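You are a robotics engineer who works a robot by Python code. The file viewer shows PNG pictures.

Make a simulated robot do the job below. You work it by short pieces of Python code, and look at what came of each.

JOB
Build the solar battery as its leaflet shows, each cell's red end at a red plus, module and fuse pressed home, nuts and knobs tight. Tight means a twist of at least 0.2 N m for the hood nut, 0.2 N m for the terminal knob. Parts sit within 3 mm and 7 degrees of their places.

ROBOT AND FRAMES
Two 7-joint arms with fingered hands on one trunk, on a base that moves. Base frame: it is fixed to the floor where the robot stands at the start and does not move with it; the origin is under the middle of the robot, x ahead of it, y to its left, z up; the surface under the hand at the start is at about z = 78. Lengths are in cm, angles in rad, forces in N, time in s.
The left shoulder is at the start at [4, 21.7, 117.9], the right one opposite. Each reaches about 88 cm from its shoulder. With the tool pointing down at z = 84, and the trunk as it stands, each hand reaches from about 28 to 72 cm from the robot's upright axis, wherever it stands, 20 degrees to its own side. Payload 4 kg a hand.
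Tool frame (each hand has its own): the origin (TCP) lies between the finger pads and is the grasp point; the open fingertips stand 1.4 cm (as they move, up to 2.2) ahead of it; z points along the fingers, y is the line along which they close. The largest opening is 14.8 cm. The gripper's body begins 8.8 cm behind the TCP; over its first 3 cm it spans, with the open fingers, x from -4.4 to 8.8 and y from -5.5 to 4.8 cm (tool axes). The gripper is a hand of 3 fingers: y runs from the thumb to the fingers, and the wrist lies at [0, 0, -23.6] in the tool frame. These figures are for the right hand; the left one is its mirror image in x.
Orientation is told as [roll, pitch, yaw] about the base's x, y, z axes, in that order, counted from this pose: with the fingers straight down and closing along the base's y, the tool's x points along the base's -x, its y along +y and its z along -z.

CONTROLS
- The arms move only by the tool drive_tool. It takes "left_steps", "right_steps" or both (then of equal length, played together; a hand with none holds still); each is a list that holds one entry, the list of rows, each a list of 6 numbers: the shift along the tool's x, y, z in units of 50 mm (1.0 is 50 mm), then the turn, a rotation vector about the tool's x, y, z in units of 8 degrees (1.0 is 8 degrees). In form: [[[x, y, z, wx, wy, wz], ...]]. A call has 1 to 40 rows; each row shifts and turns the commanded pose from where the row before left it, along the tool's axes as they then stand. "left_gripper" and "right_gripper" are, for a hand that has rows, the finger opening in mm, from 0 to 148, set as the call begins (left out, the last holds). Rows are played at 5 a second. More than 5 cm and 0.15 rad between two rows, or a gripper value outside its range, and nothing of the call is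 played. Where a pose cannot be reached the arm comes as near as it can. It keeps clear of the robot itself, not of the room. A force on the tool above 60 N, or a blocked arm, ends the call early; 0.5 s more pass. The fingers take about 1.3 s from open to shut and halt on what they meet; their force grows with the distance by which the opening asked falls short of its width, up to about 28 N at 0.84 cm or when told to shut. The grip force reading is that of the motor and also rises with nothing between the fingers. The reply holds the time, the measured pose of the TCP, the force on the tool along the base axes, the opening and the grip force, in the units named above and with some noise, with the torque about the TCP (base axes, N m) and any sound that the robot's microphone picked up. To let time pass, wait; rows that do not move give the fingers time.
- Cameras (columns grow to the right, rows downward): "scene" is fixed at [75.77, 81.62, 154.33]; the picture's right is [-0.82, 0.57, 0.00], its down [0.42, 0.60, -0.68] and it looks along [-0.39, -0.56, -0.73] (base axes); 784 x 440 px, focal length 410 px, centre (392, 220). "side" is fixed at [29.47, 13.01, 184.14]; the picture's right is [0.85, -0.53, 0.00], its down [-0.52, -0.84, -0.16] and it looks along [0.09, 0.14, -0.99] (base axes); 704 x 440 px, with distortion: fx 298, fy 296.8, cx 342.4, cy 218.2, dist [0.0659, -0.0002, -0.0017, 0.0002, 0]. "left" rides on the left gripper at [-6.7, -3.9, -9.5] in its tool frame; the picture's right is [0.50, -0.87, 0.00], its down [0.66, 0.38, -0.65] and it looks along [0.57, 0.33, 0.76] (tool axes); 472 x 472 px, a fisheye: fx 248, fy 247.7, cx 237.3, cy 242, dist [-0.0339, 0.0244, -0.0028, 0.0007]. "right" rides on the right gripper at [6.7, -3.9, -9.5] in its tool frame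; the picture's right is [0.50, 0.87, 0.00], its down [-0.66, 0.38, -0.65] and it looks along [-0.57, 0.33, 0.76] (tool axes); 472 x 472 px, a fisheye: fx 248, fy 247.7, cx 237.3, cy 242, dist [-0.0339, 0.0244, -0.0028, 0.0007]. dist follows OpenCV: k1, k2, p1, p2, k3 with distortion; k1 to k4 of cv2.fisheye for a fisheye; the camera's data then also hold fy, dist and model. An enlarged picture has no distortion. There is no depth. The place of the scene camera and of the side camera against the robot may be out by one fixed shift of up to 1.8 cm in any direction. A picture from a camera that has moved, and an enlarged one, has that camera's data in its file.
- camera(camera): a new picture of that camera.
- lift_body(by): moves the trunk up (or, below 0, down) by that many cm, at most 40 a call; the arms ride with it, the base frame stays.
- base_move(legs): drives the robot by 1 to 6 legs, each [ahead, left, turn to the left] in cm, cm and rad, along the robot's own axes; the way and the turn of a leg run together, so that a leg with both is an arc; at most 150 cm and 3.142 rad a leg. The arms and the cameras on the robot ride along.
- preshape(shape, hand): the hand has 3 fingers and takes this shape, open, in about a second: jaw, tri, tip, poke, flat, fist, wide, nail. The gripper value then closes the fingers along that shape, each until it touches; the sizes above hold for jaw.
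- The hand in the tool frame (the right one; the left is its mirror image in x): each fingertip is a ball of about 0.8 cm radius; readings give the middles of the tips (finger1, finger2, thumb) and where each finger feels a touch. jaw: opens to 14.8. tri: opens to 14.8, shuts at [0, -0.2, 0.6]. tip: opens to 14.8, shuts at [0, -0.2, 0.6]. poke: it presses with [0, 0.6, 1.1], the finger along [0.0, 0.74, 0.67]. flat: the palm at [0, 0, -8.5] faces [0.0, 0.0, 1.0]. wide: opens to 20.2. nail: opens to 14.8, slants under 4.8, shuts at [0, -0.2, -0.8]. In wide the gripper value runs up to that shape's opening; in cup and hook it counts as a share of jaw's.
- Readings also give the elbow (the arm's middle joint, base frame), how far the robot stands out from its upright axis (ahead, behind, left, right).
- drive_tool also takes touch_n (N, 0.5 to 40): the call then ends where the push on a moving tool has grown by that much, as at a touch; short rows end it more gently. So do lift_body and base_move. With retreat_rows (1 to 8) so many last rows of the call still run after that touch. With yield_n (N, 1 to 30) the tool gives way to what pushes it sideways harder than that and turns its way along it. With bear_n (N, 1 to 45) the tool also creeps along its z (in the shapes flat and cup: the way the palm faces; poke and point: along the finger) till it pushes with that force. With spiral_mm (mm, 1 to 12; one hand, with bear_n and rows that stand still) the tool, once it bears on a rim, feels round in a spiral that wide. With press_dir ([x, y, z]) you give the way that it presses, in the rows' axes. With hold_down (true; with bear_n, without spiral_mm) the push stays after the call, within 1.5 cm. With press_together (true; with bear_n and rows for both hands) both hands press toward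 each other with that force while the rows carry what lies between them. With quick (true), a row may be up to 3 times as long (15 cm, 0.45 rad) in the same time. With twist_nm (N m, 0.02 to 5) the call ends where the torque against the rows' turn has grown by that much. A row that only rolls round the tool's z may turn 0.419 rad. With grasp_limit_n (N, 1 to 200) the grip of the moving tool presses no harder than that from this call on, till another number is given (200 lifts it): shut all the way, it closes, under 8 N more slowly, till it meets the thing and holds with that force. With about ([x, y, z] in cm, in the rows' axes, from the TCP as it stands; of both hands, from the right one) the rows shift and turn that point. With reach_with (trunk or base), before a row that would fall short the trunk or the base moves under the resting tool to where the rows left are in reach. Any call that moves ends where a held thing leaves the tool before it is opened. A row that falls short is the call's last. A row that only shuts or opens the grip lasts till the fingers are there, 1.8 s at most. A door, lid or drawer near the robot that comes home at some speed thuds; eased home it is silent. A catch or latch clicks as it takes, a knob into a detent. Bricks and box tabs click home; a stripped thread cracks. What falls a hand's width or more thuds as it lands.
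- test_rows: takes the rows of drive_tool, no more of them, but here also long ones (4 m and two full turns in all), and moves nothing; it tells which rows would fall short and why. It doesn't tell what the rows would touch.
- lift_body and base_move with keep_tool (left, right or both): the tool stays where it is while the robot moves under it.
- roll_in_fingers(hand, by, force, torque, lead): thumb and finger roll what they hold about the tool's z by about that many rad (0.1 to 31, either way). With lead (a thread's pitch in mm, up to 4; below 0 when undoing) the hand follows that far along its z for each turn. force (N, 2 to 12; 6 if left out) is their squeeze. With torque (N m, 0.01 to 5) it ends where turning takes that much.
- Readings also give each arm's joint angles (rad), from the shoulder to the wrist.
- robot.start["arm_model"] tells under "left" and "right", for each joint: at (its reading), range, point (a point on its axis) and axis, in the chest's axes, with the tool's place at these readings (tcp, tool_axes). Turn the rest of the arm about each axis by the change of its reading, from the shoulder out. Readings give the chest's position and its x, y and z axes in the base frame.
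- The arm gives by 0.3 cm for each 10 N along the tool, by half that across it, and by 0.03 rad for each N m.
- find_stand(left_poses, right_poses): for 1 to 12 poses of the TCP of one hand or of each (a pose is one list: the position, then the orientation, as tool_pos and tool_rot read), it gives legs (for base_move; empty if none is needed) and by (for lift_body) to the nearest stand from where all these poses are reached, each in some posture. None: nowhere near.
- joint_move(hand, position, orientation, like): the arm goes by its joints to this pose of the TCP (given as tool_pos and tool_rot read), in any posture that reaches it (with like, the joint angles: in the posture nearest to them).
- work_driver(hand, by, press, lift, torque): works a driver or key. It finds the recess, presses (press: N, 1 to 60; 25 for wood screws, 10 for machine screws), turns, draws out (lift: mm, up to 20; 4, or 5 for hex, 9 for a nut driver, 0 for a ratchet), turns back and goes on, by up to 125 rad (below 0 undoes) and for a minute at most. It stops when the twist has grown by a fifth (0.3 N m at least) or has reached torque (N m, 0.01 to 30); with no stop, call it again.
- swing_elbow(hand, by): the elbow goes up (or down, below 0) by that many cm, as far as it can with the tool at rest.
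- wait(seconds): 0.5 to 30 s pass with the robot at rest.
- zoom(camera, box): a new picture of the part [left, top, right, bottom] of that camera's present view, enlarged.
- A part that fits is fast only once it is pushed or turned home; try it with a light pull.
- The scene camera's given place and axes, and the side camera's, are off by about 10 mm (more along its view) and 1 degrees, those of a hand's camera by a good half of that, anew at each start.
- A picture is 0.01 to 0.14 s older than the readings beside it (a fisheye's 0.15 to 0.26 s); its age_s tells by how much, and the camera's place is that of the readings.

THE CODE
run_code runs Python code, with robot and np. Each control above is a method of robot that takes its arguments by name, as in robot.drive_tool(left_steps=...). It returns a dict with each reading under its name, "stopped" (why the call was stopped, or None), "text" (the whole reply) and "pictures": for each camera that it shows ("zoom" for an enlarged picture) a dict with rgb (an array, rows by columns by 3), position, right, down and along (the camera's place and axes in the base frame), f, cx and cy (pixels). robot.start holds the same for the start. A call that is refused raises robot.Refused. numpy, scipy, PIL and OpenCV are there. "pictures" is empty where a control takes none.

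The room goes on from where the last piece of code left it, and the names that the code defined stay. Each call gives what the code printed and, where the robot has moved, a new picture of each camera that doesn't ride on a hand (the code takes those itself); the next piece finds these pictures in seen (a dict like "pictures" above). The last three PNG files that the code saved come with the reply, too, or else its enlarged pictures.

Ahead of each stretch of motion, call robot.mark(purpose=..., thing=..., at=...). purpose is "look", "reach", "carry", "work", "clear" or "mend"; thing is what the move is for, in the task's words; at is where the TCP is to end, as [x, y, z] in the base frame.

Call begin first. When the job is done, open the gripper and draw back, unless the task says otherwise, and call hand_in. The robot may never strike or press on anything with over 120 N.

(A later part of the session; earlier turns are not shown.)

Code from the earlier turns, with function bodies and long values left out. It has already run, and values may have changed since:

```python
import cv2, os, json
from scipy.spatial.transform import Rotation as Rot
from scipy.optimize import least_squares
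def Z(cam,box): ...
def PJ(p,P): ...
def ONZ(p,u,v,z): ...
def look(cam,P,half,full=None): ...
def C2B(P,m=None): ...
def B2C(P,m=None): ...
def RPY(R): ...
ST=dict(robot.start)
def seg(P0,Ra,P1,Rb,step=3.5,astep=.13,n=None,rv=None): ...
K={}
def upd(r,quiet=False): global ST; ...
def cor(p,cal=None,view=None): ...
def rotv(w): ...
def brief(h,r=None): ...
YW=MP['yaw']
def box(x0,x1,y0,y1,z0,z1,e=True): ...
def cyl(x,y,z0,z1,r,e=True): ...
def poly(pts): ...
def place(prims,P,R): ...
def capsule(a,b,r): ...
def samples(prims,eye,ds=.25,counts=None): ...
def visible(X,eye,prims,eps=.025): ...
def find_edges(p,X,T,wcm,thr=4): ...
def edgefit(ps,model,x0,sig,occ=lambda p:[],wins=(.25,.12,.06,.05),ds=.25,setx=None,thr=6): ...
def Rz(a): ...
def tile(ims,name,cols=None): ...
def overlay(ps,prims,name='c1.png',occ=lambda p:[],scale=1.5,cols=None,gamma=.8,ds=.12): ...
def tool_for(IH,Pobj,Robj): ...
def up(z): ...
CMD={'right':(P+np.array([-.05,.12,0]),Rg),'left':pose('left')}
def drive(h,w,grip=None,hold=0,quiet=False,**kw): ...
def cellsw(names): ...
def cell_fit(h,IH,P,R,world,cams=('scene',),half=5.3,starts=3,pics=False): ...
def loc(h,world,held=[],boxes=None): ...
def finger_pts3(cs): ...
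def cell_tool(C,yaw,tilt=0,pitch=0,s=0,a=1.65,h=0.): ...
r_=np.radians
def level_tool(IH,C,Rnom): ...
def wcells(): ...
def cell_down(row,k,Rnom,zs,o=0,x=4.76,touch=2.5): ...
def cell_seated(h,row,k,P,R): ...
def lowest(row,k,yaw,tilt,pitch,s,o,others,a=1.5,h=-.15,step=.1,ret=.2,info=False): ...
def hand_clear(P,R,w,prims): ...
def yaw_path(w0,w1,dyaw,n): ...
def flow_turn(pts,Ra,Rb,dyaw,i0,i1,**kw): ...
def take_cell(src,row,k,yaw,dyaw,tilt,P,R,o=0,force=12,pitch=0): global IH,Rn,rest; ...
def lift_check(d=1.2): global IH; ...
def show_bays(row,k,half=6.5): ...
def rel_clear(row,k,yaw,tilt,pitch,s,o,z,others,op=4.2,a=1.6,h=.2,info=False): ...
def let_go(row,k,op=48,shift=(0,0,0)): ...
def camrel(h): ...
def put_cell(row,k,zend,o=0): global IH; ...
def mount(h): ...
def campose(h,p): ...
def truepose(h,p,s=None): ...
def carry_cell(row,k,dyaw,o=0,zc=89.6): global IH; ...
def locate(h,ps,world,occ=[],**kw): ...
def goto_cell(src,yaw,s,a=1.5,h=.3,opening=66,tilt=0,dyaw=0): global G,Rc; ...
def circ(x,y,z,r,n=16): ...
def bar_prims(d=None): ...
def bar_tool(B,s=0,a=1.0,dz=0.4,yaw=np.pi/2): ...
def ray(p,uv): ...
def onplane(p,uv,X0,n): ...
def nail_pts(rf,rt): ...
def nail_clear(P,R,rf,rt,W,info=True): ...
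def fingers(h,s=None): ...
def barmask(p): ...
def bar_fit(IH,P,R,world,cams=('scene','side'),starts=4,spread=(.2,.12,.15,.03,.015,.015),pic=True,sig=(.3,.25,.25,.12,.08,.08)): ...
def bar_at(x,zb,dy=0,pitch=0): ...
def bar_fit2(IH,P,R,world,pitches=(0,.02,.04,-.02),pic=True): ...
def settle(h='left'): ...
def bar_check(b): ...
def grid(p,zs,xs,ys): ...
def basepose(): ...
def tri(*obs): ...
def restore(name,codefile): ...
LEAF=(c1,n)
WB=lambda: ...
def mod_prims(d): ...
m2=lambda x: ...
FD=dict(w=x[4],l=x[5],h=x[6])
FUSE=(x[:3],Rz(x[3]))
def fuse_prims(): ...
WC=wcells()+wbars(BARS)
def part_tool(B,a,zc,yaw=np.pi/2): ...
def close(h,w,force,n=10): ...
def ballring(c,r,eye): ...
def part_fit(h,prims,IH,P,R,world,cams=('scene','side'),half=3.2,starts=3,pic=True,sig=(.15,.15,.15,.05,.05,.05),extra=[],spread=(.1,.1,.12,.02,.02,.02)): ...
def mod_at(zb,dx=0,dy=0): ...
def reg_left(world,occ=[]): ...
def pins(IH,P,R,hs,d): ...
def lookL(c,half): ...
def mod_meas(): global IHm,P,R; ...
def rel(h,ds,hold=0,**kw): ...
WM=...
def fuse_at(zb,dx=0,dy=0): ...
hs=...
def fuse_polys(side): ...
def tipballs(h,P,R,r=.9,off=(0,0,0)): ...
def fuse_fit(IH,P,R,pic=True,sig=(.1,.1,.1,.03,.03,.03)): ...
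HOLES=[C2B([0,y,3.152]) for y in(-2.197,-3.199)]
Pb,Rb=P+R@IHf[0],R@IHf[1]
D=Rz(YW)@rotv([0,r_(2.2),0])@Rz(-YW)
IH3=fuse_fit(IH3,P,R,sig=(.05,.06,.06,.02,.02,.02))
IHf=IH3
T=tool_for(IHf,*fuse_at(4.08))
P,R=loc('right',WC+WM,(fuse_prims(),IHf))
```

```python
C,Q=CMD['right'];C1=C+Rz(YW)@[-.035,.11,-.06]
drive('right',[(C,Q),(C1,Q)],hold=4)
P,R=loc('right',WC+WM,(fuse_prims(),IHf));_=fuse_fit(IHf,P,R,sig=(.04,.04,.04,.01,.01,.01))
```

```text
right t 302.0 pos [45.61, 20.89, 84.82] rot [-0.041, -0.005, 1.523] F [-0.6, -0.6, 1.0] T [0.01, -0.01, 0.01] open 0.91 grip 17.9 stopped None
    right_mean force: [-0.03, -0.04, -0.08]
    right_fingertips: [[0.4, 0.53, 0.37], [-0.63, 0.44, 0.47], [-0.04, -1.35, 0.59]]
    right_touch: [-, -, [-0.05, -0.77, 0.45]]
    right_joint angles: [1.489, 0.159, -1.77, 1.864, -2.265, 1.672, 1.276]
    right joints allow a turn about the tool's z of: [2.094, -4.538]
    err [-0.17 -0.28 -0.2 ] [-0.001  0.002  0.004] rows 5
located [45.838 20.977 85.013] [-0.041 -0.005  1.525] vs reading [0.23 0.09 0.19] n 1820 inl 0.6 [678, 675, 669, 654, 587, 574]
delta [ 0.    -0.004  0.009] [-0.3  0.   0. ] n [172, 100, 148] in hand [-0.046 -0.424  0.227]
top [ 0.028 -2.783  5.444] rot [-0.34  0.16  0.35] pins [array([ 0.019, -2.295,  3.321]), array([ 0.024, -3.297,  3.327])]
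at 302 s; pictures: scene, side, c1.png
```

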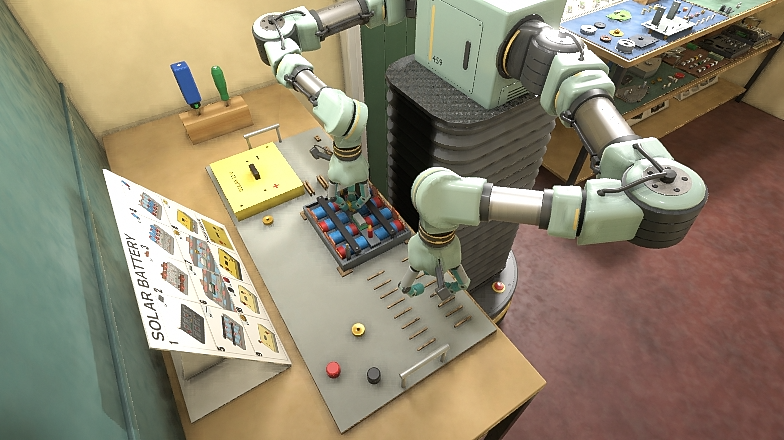

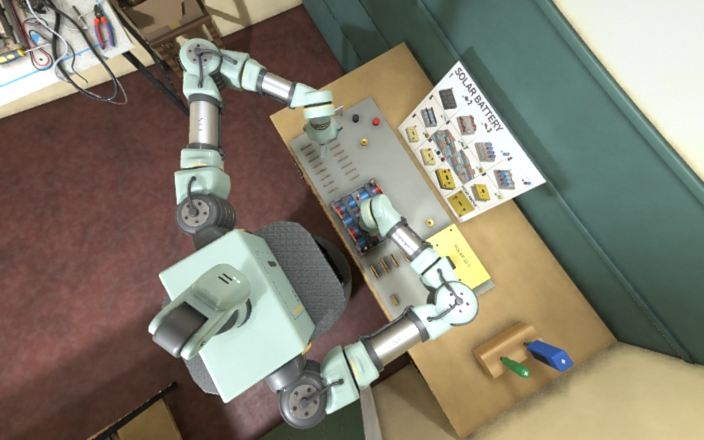

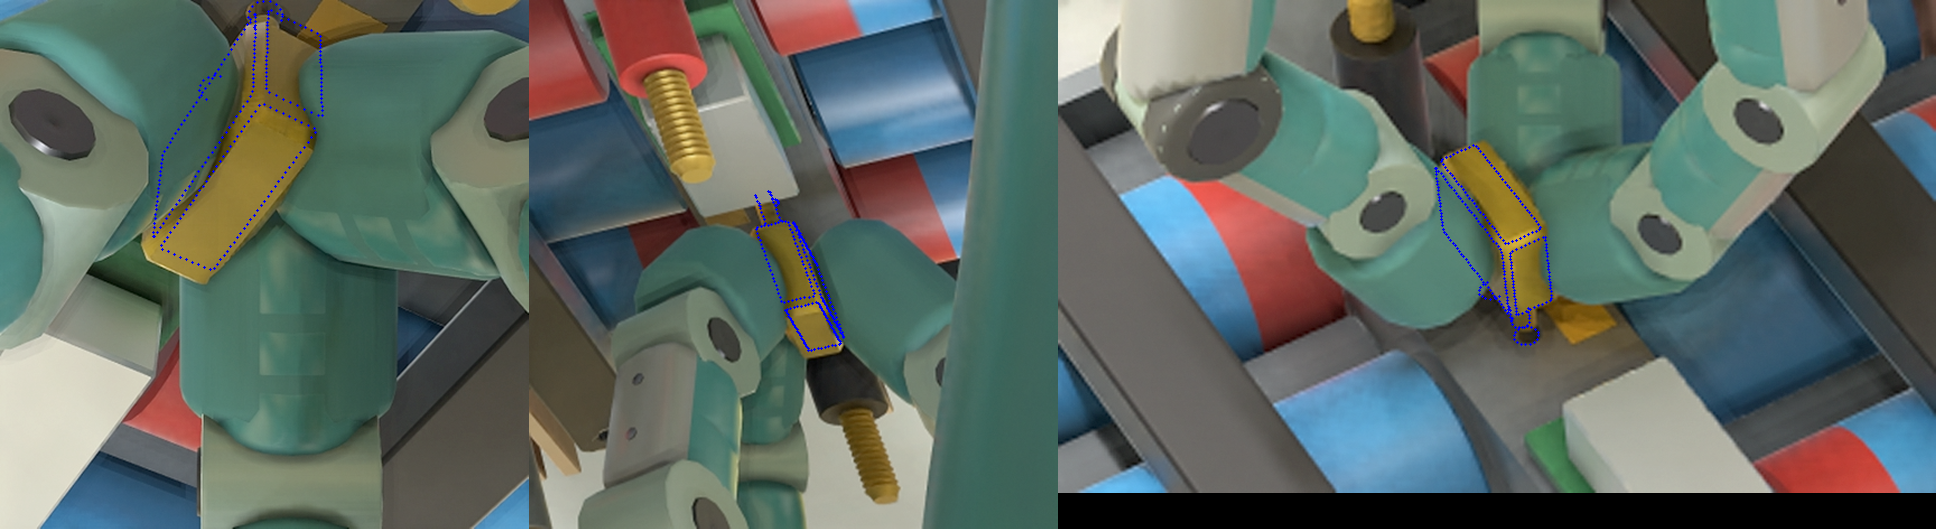

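```python
C,Q=CMD['right'];C1=C+Rz(YW)@[0,.085,0]
robot.mark(purpose='work',thing='fuse',at=list(map(float,P-up(.9))))
drive('right',[(C,Q)]+[(C1-up(z),Q) for z in(.04,.14,.26,.38,.5,.62,.74)],touch_n=3)
settle();brief('right')
P,R=loc('right',WC+WM,(fuse_prims(),IHf));_=fuse_fit(IHf,P,R,sig=(.04,.04,.04,.01,.01,.01))
```

```text
right t 303.8 pos [45.65, 20.96, 84.73] rot [-0.041, -0.005, 1.523] F [-0.7, -0.7, 1.2] T [-0.01, 0.03, 0.03] open 0.91 grip 17.9 stopped stopped in row 6 (right hand): the force on the tool changed by as much as was asked; the commanded pose now lies on the row's line, as far along as the tool got
    right_fingertips: [[0.4, 0.53, 0.37], [-0.63, 0.44, 0.47], [-0.04, -1.35, 0.59]]
    right_touch: [-, -, [-0.04, -0.82, 0.52]]
    right_joint angles: [1.485, 0.157, -1.773, 1.859, -2.267, 1.669, 1.272]
    right joints allow a turn about the tool's z of: [2.094, -4.538]
    stopped in row 6 (right hand): the force on the tool changed by as much as was asked; the commanded pose now lies on the row's line, as far along as the tool got
    err [-0.13 -0.3  -0.  ] [-0.001  0.002  0.004] rows 7
right t 304.3 pos [45.65, 20.96, 84.73] rot [-0.041, -0.005, 1.523] F [-1.4, 0.1, 0.4] T [-0.03, 0.02, 0.02] open 0.91 grip 17.9 stopped None
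    right_mean force: [-0.95, -0.44, 0.87]
    right_fingertips: [[0.4, 0.53, 0.37], [-0.63, 0.44, 0.47], [-0.04, -1.35, 0.59]]
    right_touch: [-, -, [-0.02, -0.78, 0.52]]
    right_joint angles: [1.485, 0.157, -1.773, 1.859, -2.267, 1.669, 1.272]
located [45.857 21.045 84.796] [-0.04  -0.004  1.525] vs reading [0.21 0.09 0.07] n 1812 inl 0.61 [682, 677, 647, 628, 597, 595]
delta [-0.008  0.004  0.017] [-0.4 -0.5  0.2] n [175, 84, 152] in hand [-0.054 -0.415  0.219]
top [ 0.036 -2.706  5.235] rot [-0.42 -0.37  0.52] pins [array([ 0.046, -2.221,  3.111]), array([ 0.054, -3.223,  3.119])]
at 304 s; pictures: scene, side, c1.png
```

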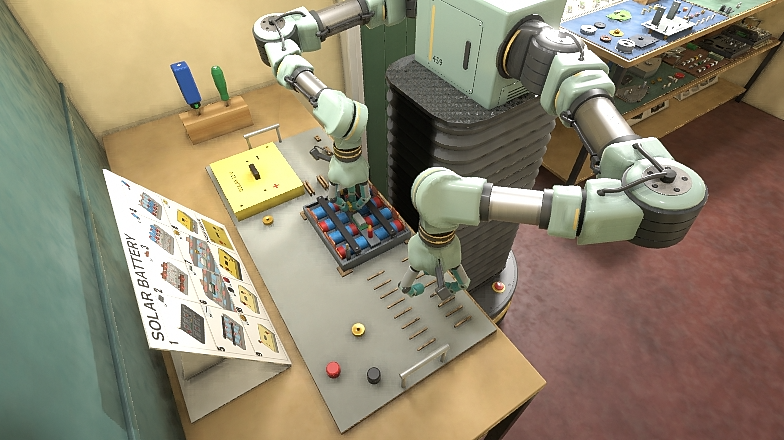

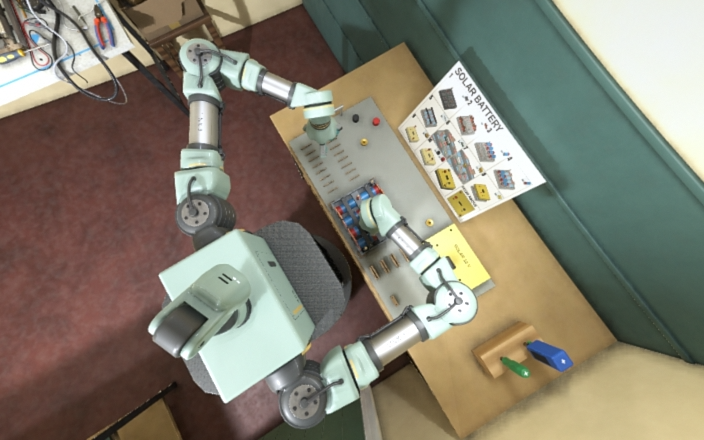

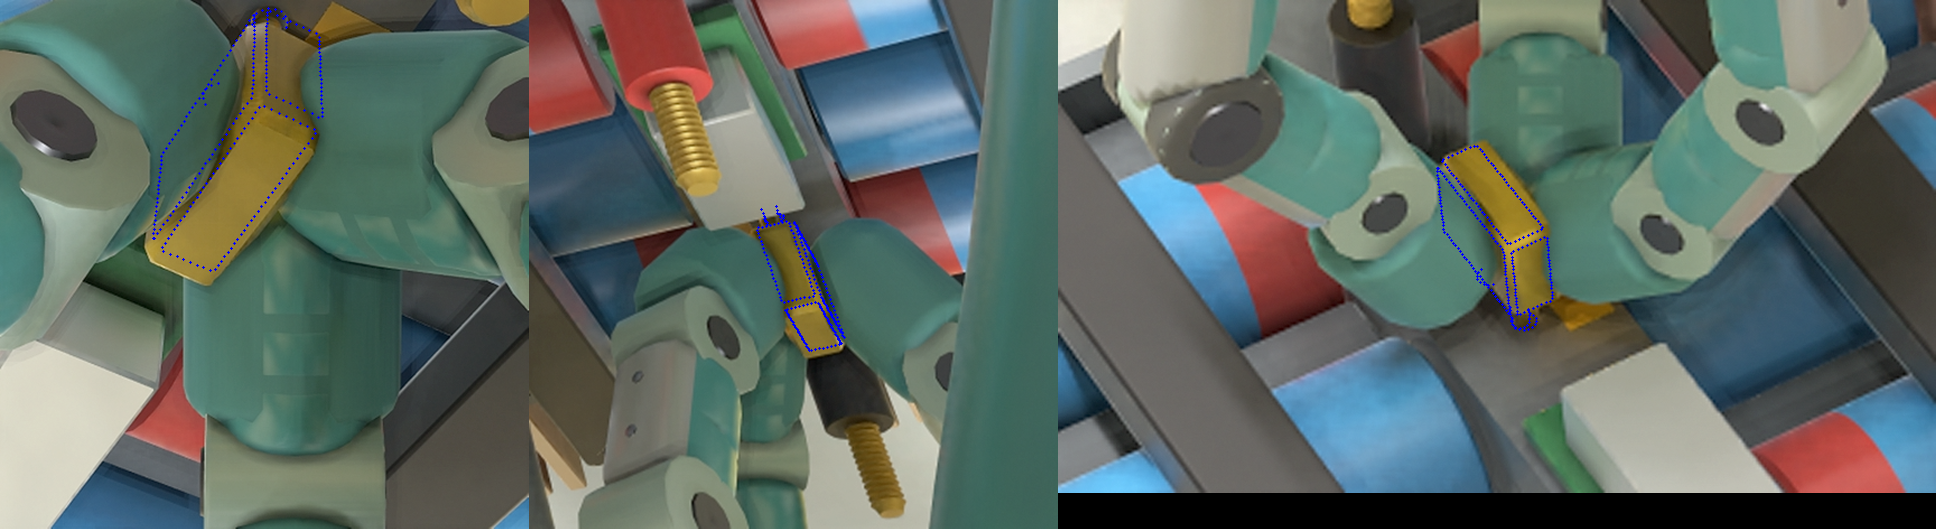

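```python
r=upd(robot.drive_tool(right_steps=[[[0.]*6]*8],right_gripper=0,grasp_limit_n=26,bear_n=14),True);brief('right')
P,R=loc('right',WC+WM,(fuse_prims(),IHf));_=fuse_fit(IHf,P,R,sig=(.06,.06,.1,.02,.02,.02))
```

```text
right t 306.3 pos [45.71, 21.02, 83.97] rot [-0.043, -0.004, 1.524] F [-2.2, -2.6, 11.9] T [-0.04, -0.07, 0.03] open 1.01 grip 26.3 stopped None
    right_mean force: [-1.77, -1.41, 8.01]
    right_fingertips: [[0.4, 0.53, 0.37], [-0.54, 0.61, 0.29], [0.04, -1.23, 0.5]]
    right_touch: [-, -, [0.03, -0.8, 0.66]]
    right_joint angles: [1.471, 0.155, -1.78, 1.848, -2.278, 1.658, 1.274]
    right joints allow a turn about the tool's z of: [2.094, -4.538]
located [45.879 21.054 84.099] [-0.041 -0.005  1.526] vs reading [0.17 0.03 0.13] n 1712 inl 0.62 [656, 649, 590, 579, 553, 538]
delta [ 0.018 -0.031  0.068] [-0.1  1.2 -1. ] n [106, 32, 109] in hand [-0.02  -0.445  0.169]
top [ 0.084 -2.732  4.59 ] rot [-0.16  1.27 -0.59] pins [array([ 0.043, -2.236,  2.469]), array([ 0.031, -3.238,  2.472])]
at 306 s; pictures: scene, side, c1.png
```

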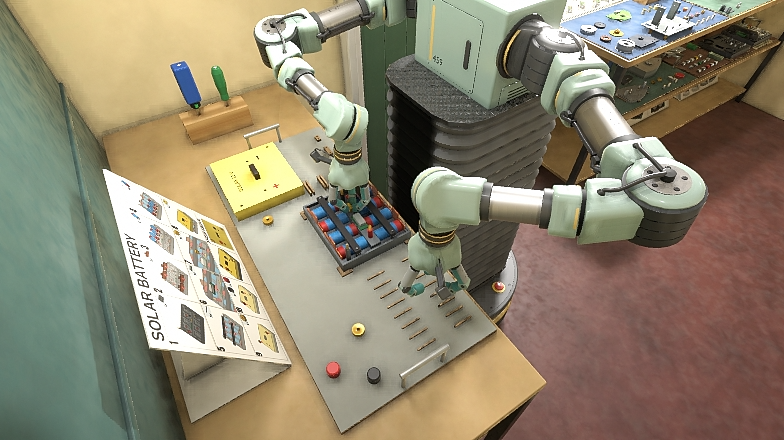

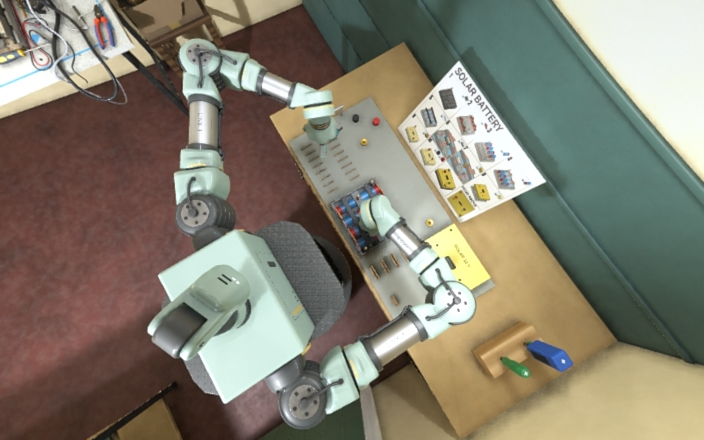

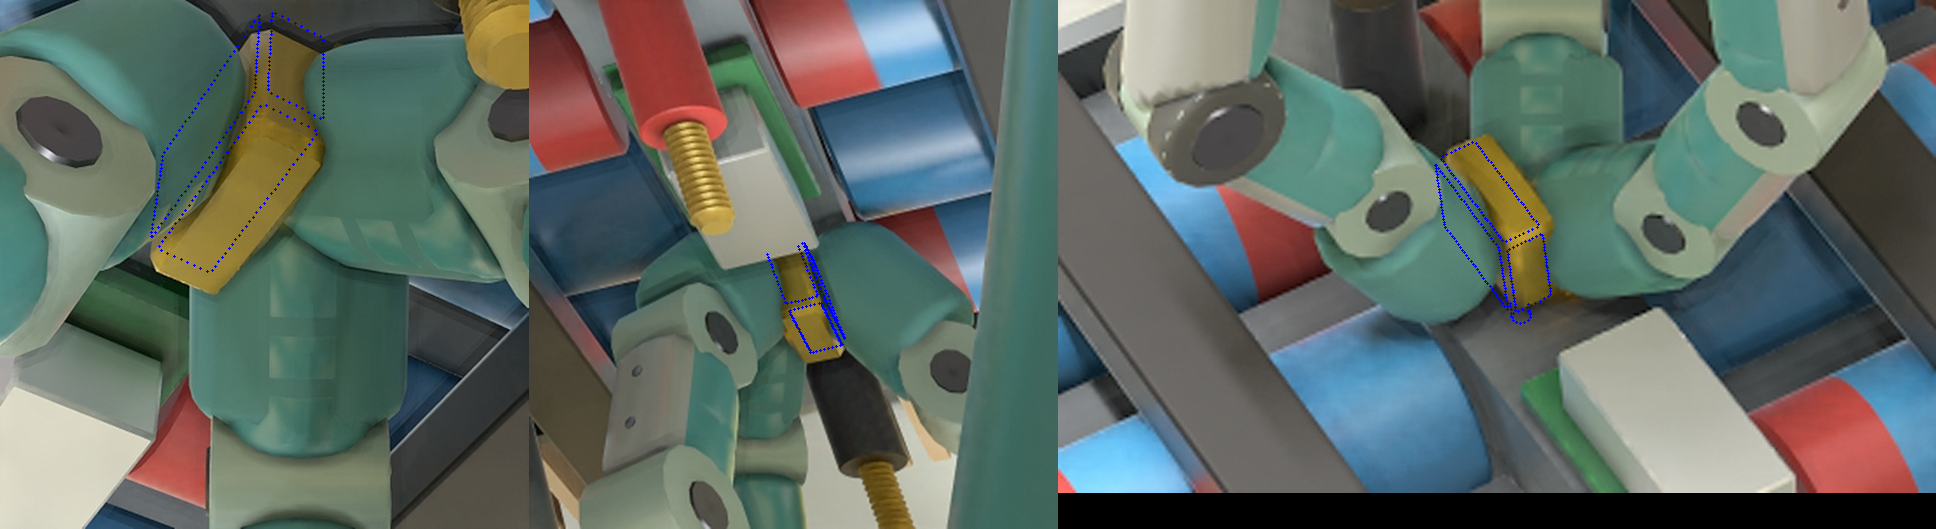

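```python
robot.mark(purpose='work',thing='fuse',at=[45.75,21.02,83.9])
r=rel('right',[],hold=8,bear_n=24)
print(r['text'])
Pq,Rq=loc('right',WM)
print(Pq,RPY(Rq))
IHf2=fuse_fit((IHf[0]+np.array([0,0,-.1]),IHf[1]),Pq,Rq)
```

```text
right t 308.1 pos [45.74, 20.95, 83.85] rot [-0.049, -0.007, 1.525] F [-3.0, -5.6, 24.1] T [-0.08, -0.14, -0.01] open 1.06 grip 26.2 stopped None
    right_mean force: [-2.44, -3.84, 21.4]
    right_fingertips: [[0.38, 0.58, 0.41], [-0.54, 0.61, 0.29], [0.0, -1.19, 0.46]]
    right_touch: [-, -, [0.06, -0.89, 0.74]]
    right_joint angles: [1.47, 0.154, -1.784, 1.845, -2.285, 1.656, 1.274]
    right joints allow a turn about the tool's z of: [2.094, -4.538]
    heard: snap
time_s: 308.1
left_tool_pos: [45.95, 52.08, 89.67]
left_tool_rot: [-0.001, 0.001, 1.565]
left_force: [0.1, -0.2, -0.5]
left_mean force: [0.19, -0.11, 0.01]
left_wrist_torque: [0.0, -0.01, -0.01]
left_opening: 3.31
left_finger_force: 0.1
left_shape: nail
left_fingertips: [[-2.08, 1.21, -0.86], [2.03, 1.23, -0.95], [0.0, -2.45, -0.77]]
left_joint angles: [1.611, 1.157, -1.772, 2.063, -2.155, 1.703, 0.387]
left_elbow: [26.58, 71.53, 117.57]
right_tool_pos: [45.74, 20.95, 83.85]
right_tool_rot: [-0.049, -0.007, 1.525]
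right_force: [-3.0, -5.6, 24.1]
right_mean force: [-2.44, -3.84, 21.4]
right_wrist_torque: [-0.08, -0.14, -0.01]
right_opening: 1.06
right_finger_force: 26.2
right_shape: tip
right_fingertips: [[0.38, 0.58, 0.41], [-0.54, 0.61, 0.29], [0.0, -1.19, 0.46]]
right_touch: [-, -, [0.06, -0.89, 0.74]]
right_joint angles: [1.47, 0.154, -1.784, 1.845, -2.285, 1.656, 1.274]
right_elbow: [45.01, -6.51, 113.21]
right joints allow a turn about the tool's z of: [2.094, -4.538]
trunk travel left (down, up): [-34.7, 15.9]
robot x, y, heading: [5.15, 17.62, 0.001]
stands out: [48.3, 27.6, 61.1, 30.4]
chest position: [5.25, 18.0, 117.42]
chest axes: [[1.0, -0.0016, -0.0018], [0.0016, 1.0, -0.001], [0.0018, 0.001, 1.0]]
heard: snap
located [45.936 20.937 84.04 ] [-0.048 -0.008  1.524] vs reading [ 0.2  -0.01  0.19] n 107 inl 0.86 [48, 47, 46, 45, 44, 39]
[45.936 20.937 84.04 ] [-0.048 -0.008  1.524]
delta [-0.     0.006 -0.041] [0.2 1.6 1.6] n [89, 46, 102] in hand [-0.056 -0.42   0.177]
top [ 0.122 -2.811  4.525] rot [0.3  1.27 1.94] pins [array([ 0.059, -2.3  ,  2.408]), array([ 0.091, -3.301,  2.402])]
at 308 s; pictures: scene, side, c1.png
```

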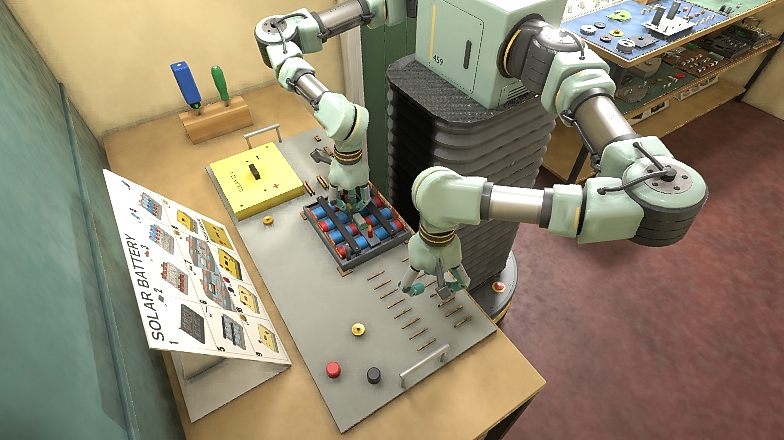

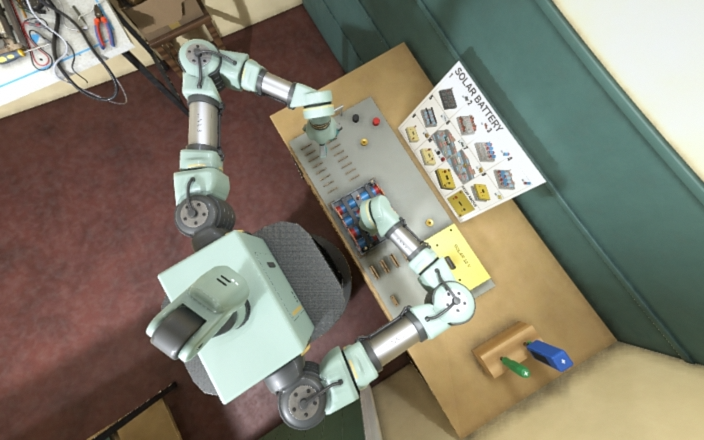

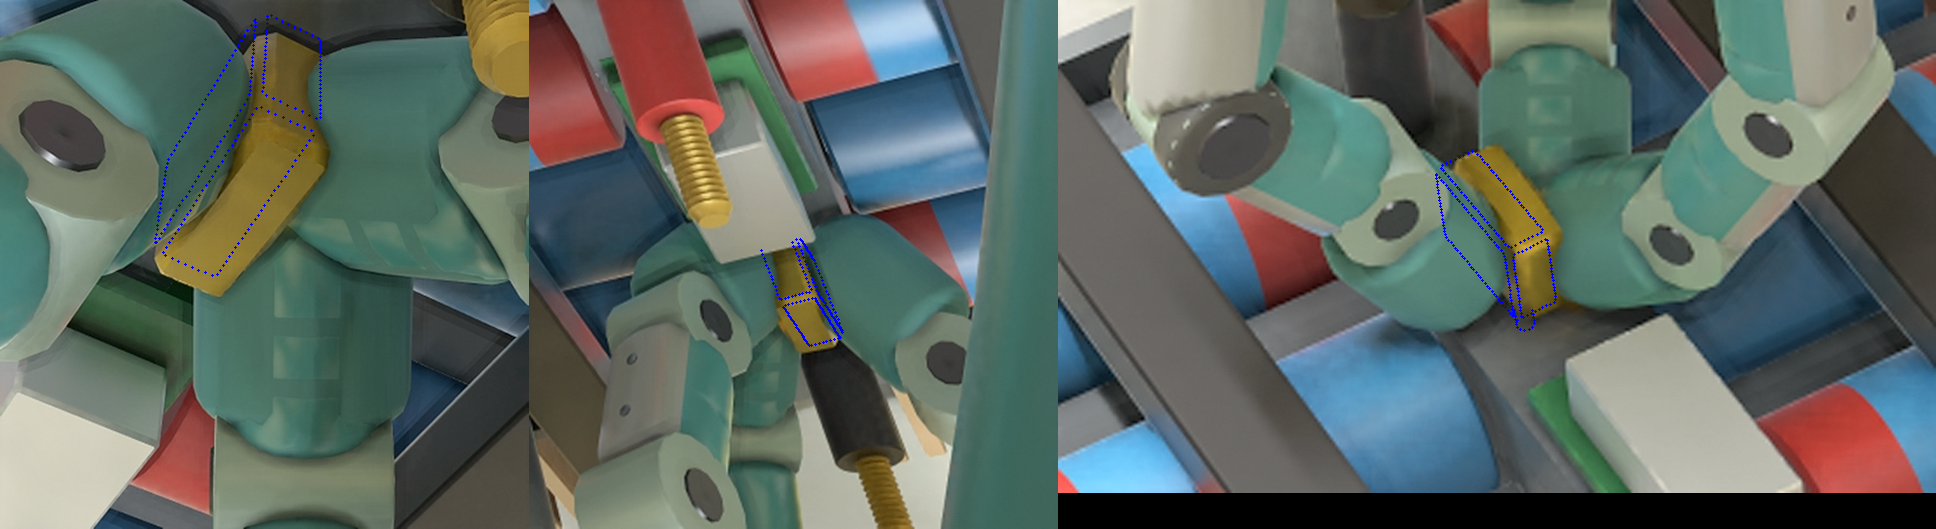

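```python
robot.mark(purpose='work',thing='fuse (light pull check)',at=[45.72,20.95,83.95])
r=rel('right',[[-.02,-.04,.4],[-.01,-.03,.35],[0,0,.2]],hold=3)
```

```text
right t 309.4 pos [45.73, 20.94, 83.89] rot [-0.042, -0.003, 1.526] F [-1.6, -0.1, 1.3] T [-0.02, 0.0, 0.06] open 0.96 grip 26.4 stopped None
    right_mean force: [-1.23, -0.11, 2.63]
    right_fingertips: [[0.38, 0.58, 0.41], [-0.54, 0.61, 0.29], [-0.01, -1.2, 0.57]]
    right_touch: [-, -, [-0.01, -0.72, 0.58]]
    right_joint angles: [1.471, 0.155, -1.78, 1.85, -2.278, 1.66, 1.272]
    right joints allow a turn about the tool's z of: [2.094, -4.538]
at 309 s; pictures: scene, side
```

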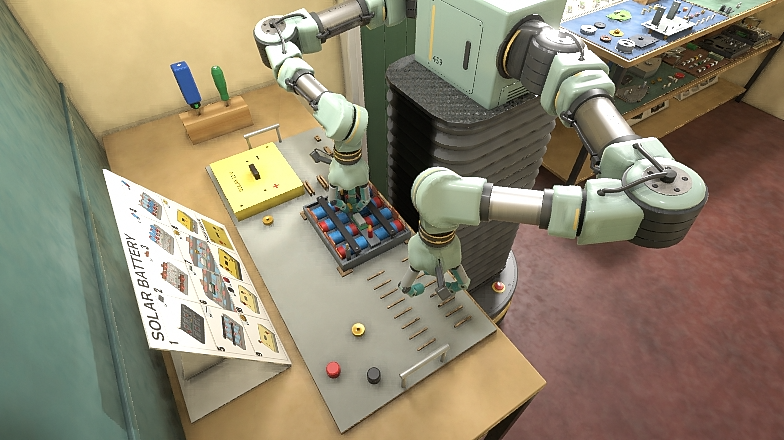

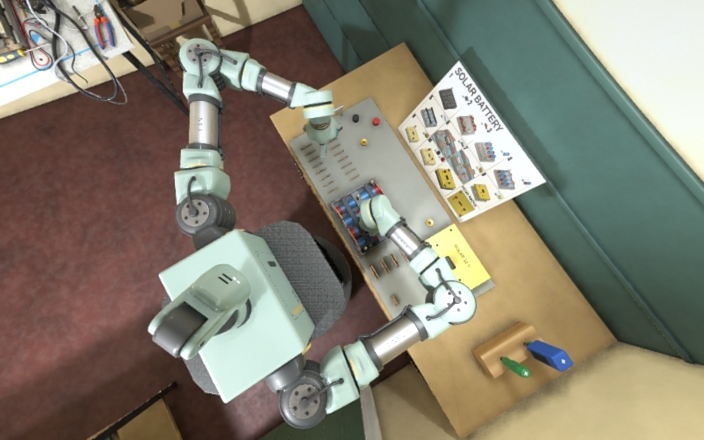

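```python
r=rel('right',[[0,0,.25]],hold=3)
```

```text
right t 310.6 pos [45.72, 20.92, 83.9] rot [-0.042, -0.005, 1.526] F [-1.2, 1.9, -2.5] T [0.02, 0.05, 0.05] open 0.99 grip 26.0 stopped None
    right_mean force: [-0.7, 1.38, -1.66]
    right_fingertips: [[0.38, 0.58, 0.41], [-0.54, 0.61, 0.29], [-0.01, -1.2, 0.57]]
    right_touch: [-, -, [0.03, -0.83, 0.47]]
    right_joint angles: [1.471, 0.157, -1.78, 1.852, -2.278, 1.658, 1.274]
    right joints allow a turn about the tool's z of: [2.094, -4.538]
at 311 s; pictures: scene, side
```

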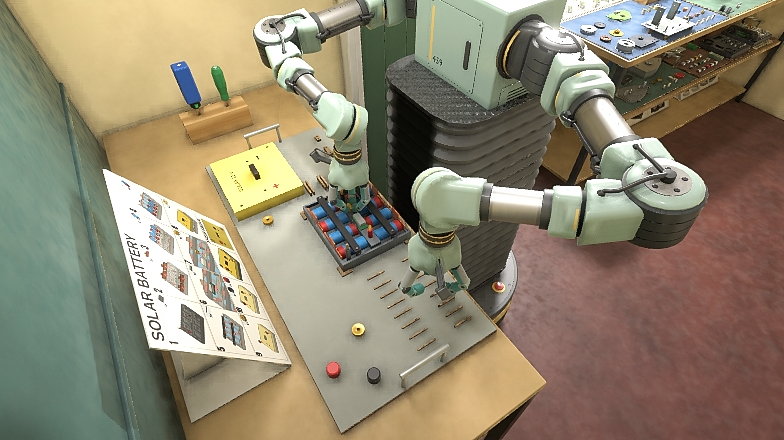

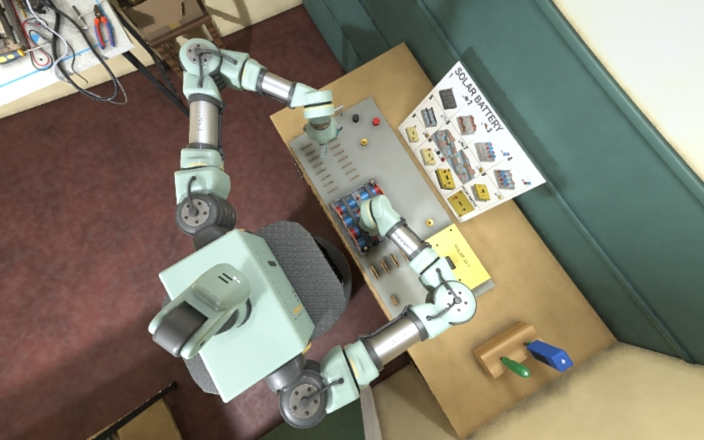

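```python
print([k for k in K.keys()])
hc=np.array([60.45,-4.45,82.3])
a=look('scene',hc,11);b=look('side',hc,14);c=look('scene',hc+up(1),4.5);d=look('side',hc+up(1),6)
K['hood_sc'],K['hood_sd'],K['hood_sc2'],K['hood_sd2']=a,b,c,d
overlay([a,b,c,d],[],scale=1.2,cols=2)
```

```text
[('knobs', 'scene'), ('knobs', 'side'), ('barL', 'scene'), ('barL', 'side'), ('barR', 'scene'), ('barR', 'side'), ('nutR', 'scene'), ('nutR', 'side'), ('hood', 'scene'), ('hood', 'side'), ('mod', 'scene'), ('mod', 'side'), ('mod', 'right'), ('fuse', 'right'), ('hood', 'right'), 'f1_nut', 'f1_b0L', 'f2_nut', 'f2_knB', 'f2_knR', 'f3_knB', 'nutL_top']
at 311 s; pictures: c1.png
```

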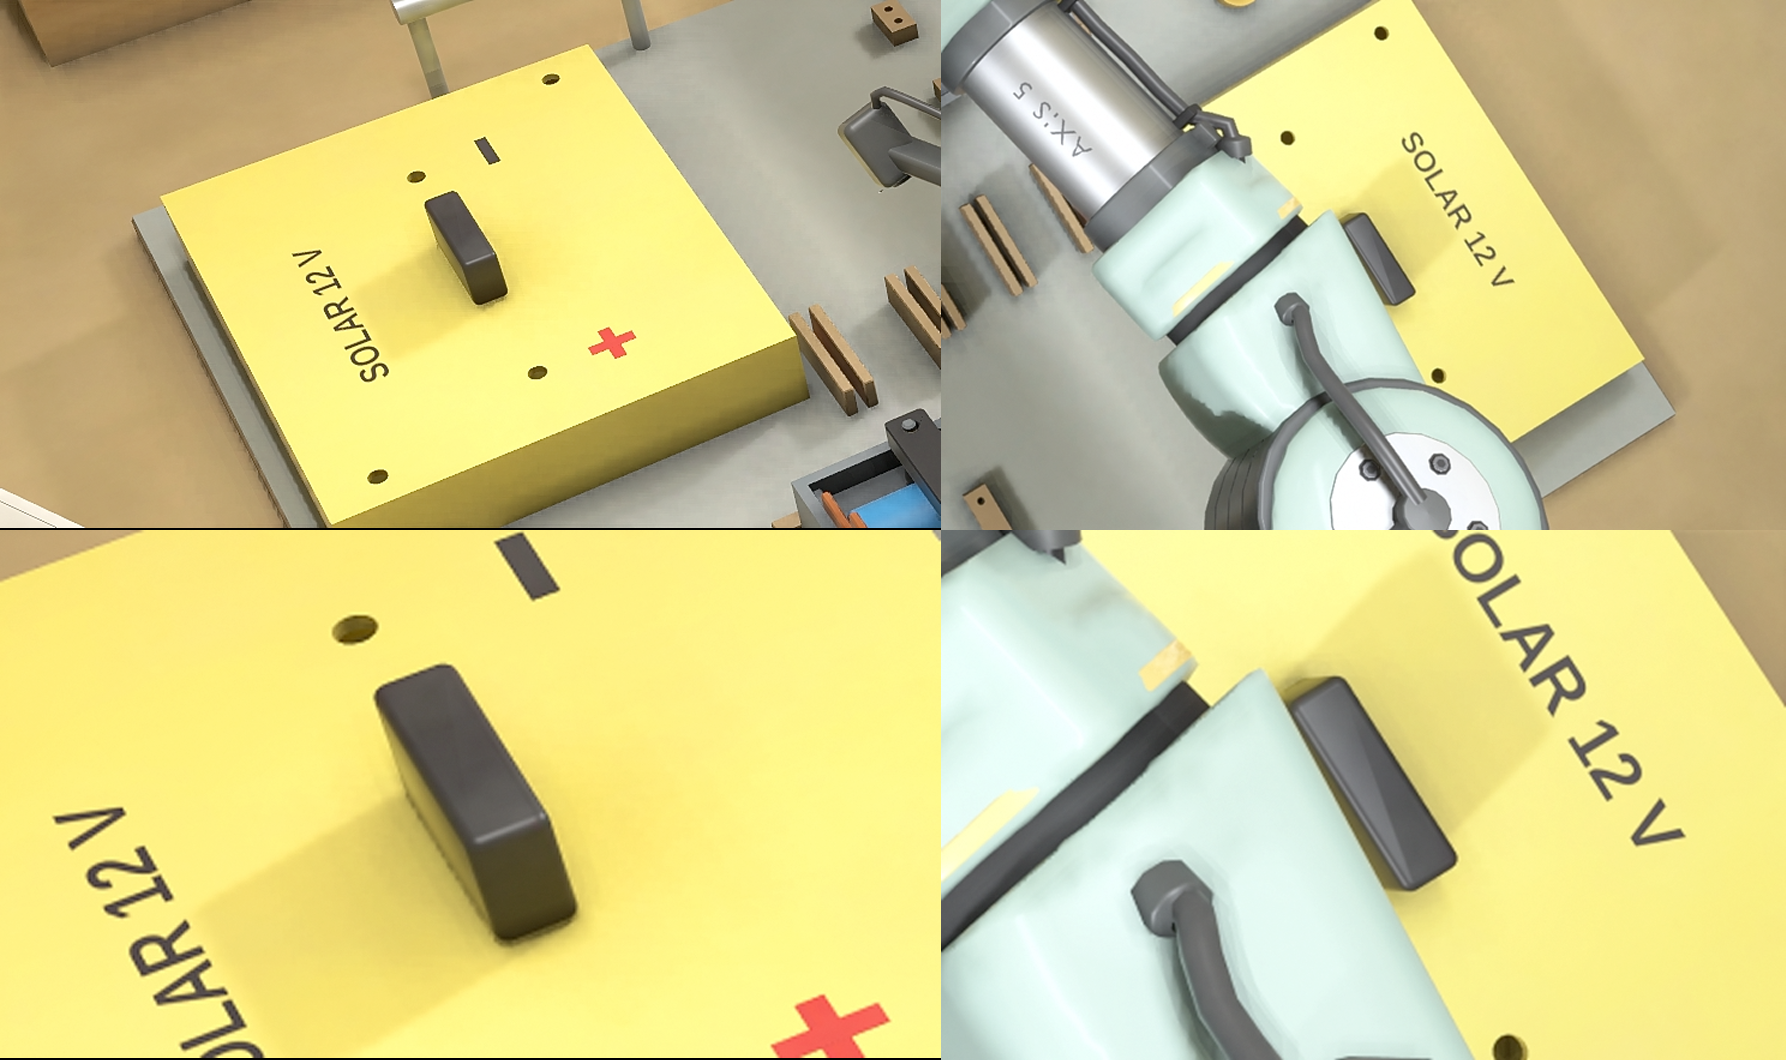

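```python
def rect_leaf(p,y0,y1,s0,s1,ppc=28):
    P0,n=np.array(LEAF[0]),np.array(LEAF[1]);n=n/np.linalg.norm(n)
    ey=np.cross(n,[0,0,1.]);ey/=np.linalg.norm(ey);ey*=-np.sign(ey[1]);es=np.cross(n,ey);es*=np.sign(es[2])
    u=np.arange(y0,y1,1/ppc);v=np.arange(s1,s0,-1/ppc);U,V=np.meshgrid(u,v)
    X=P0+U[...,None]*ey+V[...,None]*es;uv=PJ(p,X.reshape(-1,3)).reshape(*U.shape,2).astype(np.float32)
    return cv2.remap(p['rgb'],uv[...,0],uv[...,1],cv2.INTER_CUBIC)
z=Z('side',[395,55,550,225])
z2=Z('side',[430,160,510,225])
z3=Z('side',[400,120,470,200])
tile([rect_leaf(z,0,42,0,30,30)],'c2.png')
overlay([z2,z3],[],name='c3.png',scale=1.3)
```

```text
at 311 s; pictures: c2.png, c3.png
```

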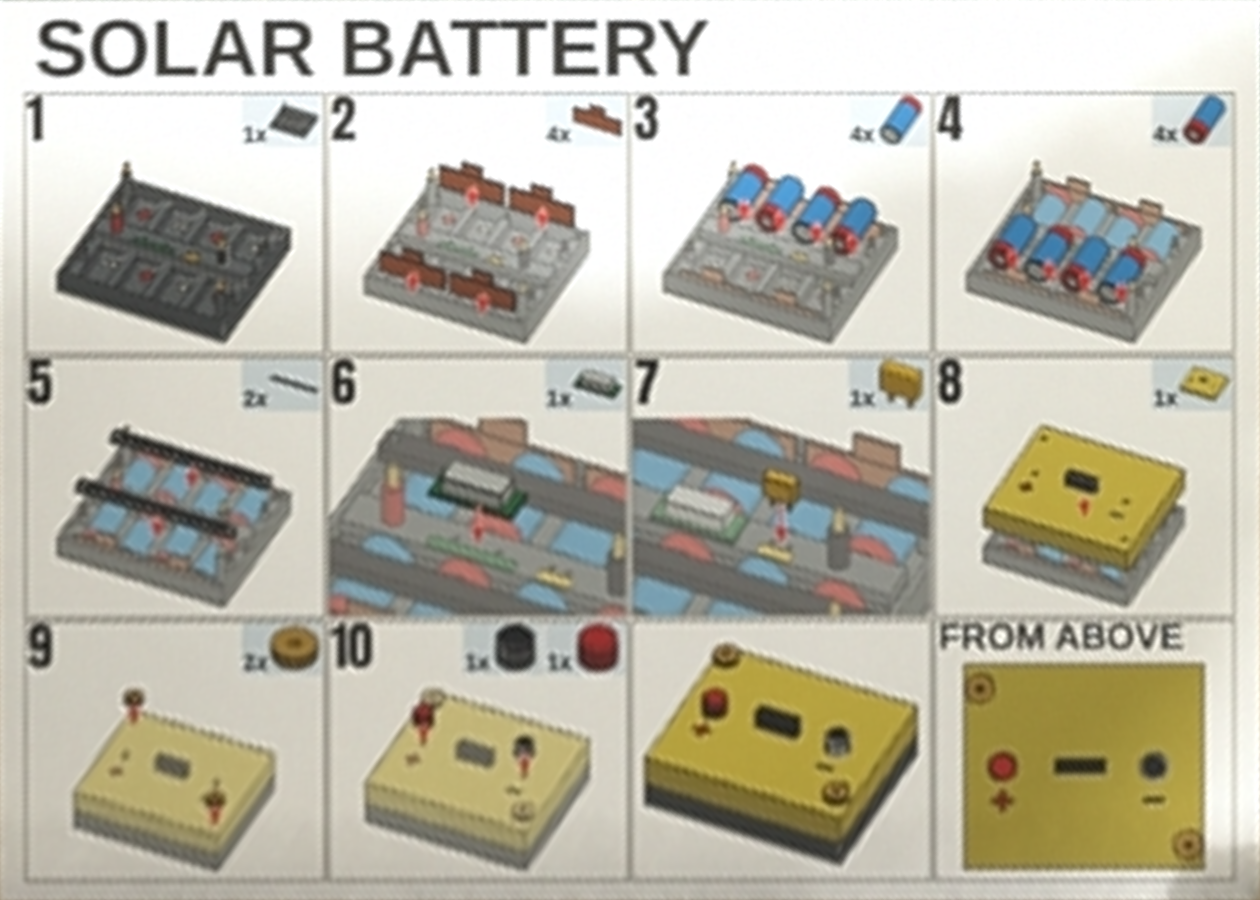

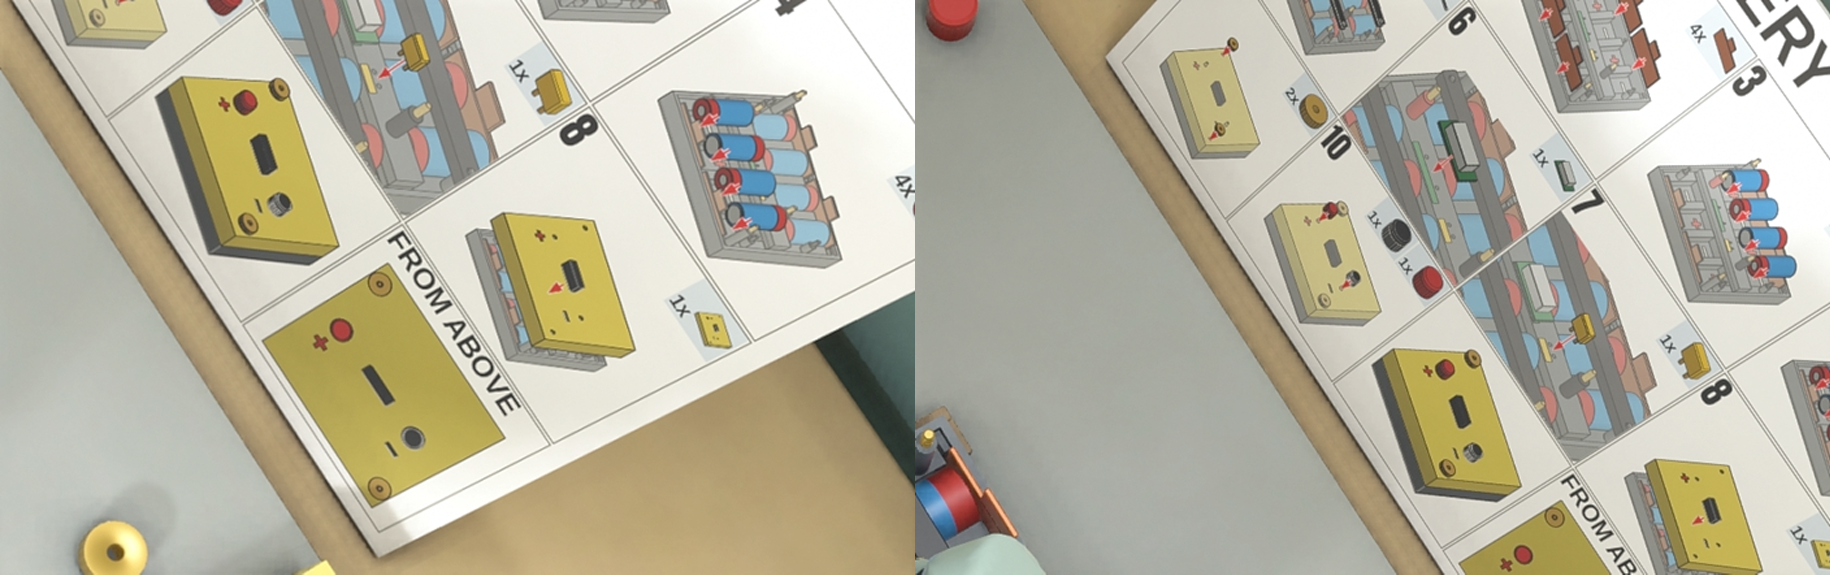

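```python
HD=dict(hx=9.1,hy=10.6,h=3.4,gx=.7,gy=2.25,gh=2.3,r=.4)
HH=[(0,7.2),(0,-6.2),(6.9,9.2),(-6.9,-9.2)]
def hood_prims(d=None,grip=True,marks=False):
    d=d or HD
    pr=[box(-d['hx'],d['hx'],-d['hy'],d['hy'],-d['h'],0)]+[circ(x,y,.004,d['r'],20) for x,y in HH]
    if grip:pr.append(box(-d['gx'],d['gx'],-d['gy'],d['gy'],0,d['gh'],grip=='e'))
    return pr
def hm(x):
    d=dict(HD);d.update(hx=x[4],hy=x[5],h=x[6],r=x[7])
    return place(hood_prims(d),x[:3],Rz(x[3]))
armocc=[capsule(np.array([45.7,20.9,95.]),np.array([45.7,20.9,108.]),5),capsule(np.array([45.7,20.9,108.]),np.array([45,-6.5,113.2]),7.5)]
ps=[K['hood_sc'],K['hood_sd'],K[('hood','scene')],K[('hood','side')]]
x,info=edgefit(ps,hm,[60.44,-4.46,82.3,-.028,9.1,10.6,3.4,.4],[.3,.3,.3,.02,.1,.1,.2,.1],occ=lambda p:armocc if p is K['hood_sd'] else [],wins=(.3,.15,.08,.05),ds=.12)
print(x.round(3),info)
HX=x
overlay(ps[:2]+[K['hood_sc2'],K['hood_sd2']],hm(x)[:-1]+place([box(-.7,.7,-2.25,2.25,0,2.3)],x[:3],Rz(x[3])),scale=1.2,cols=2)
```

```text
[60.439 -4.471 82.265 -0.028  9.119 10.625  3.403  0.348] {'n': 3066, 'inl': 0.93, 'sd': array([0.001, 0.003, 0.003, 0.   , 0.001, 0.002, 0.005, 0.004])}
at 311 s; pictures: c1.png
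```

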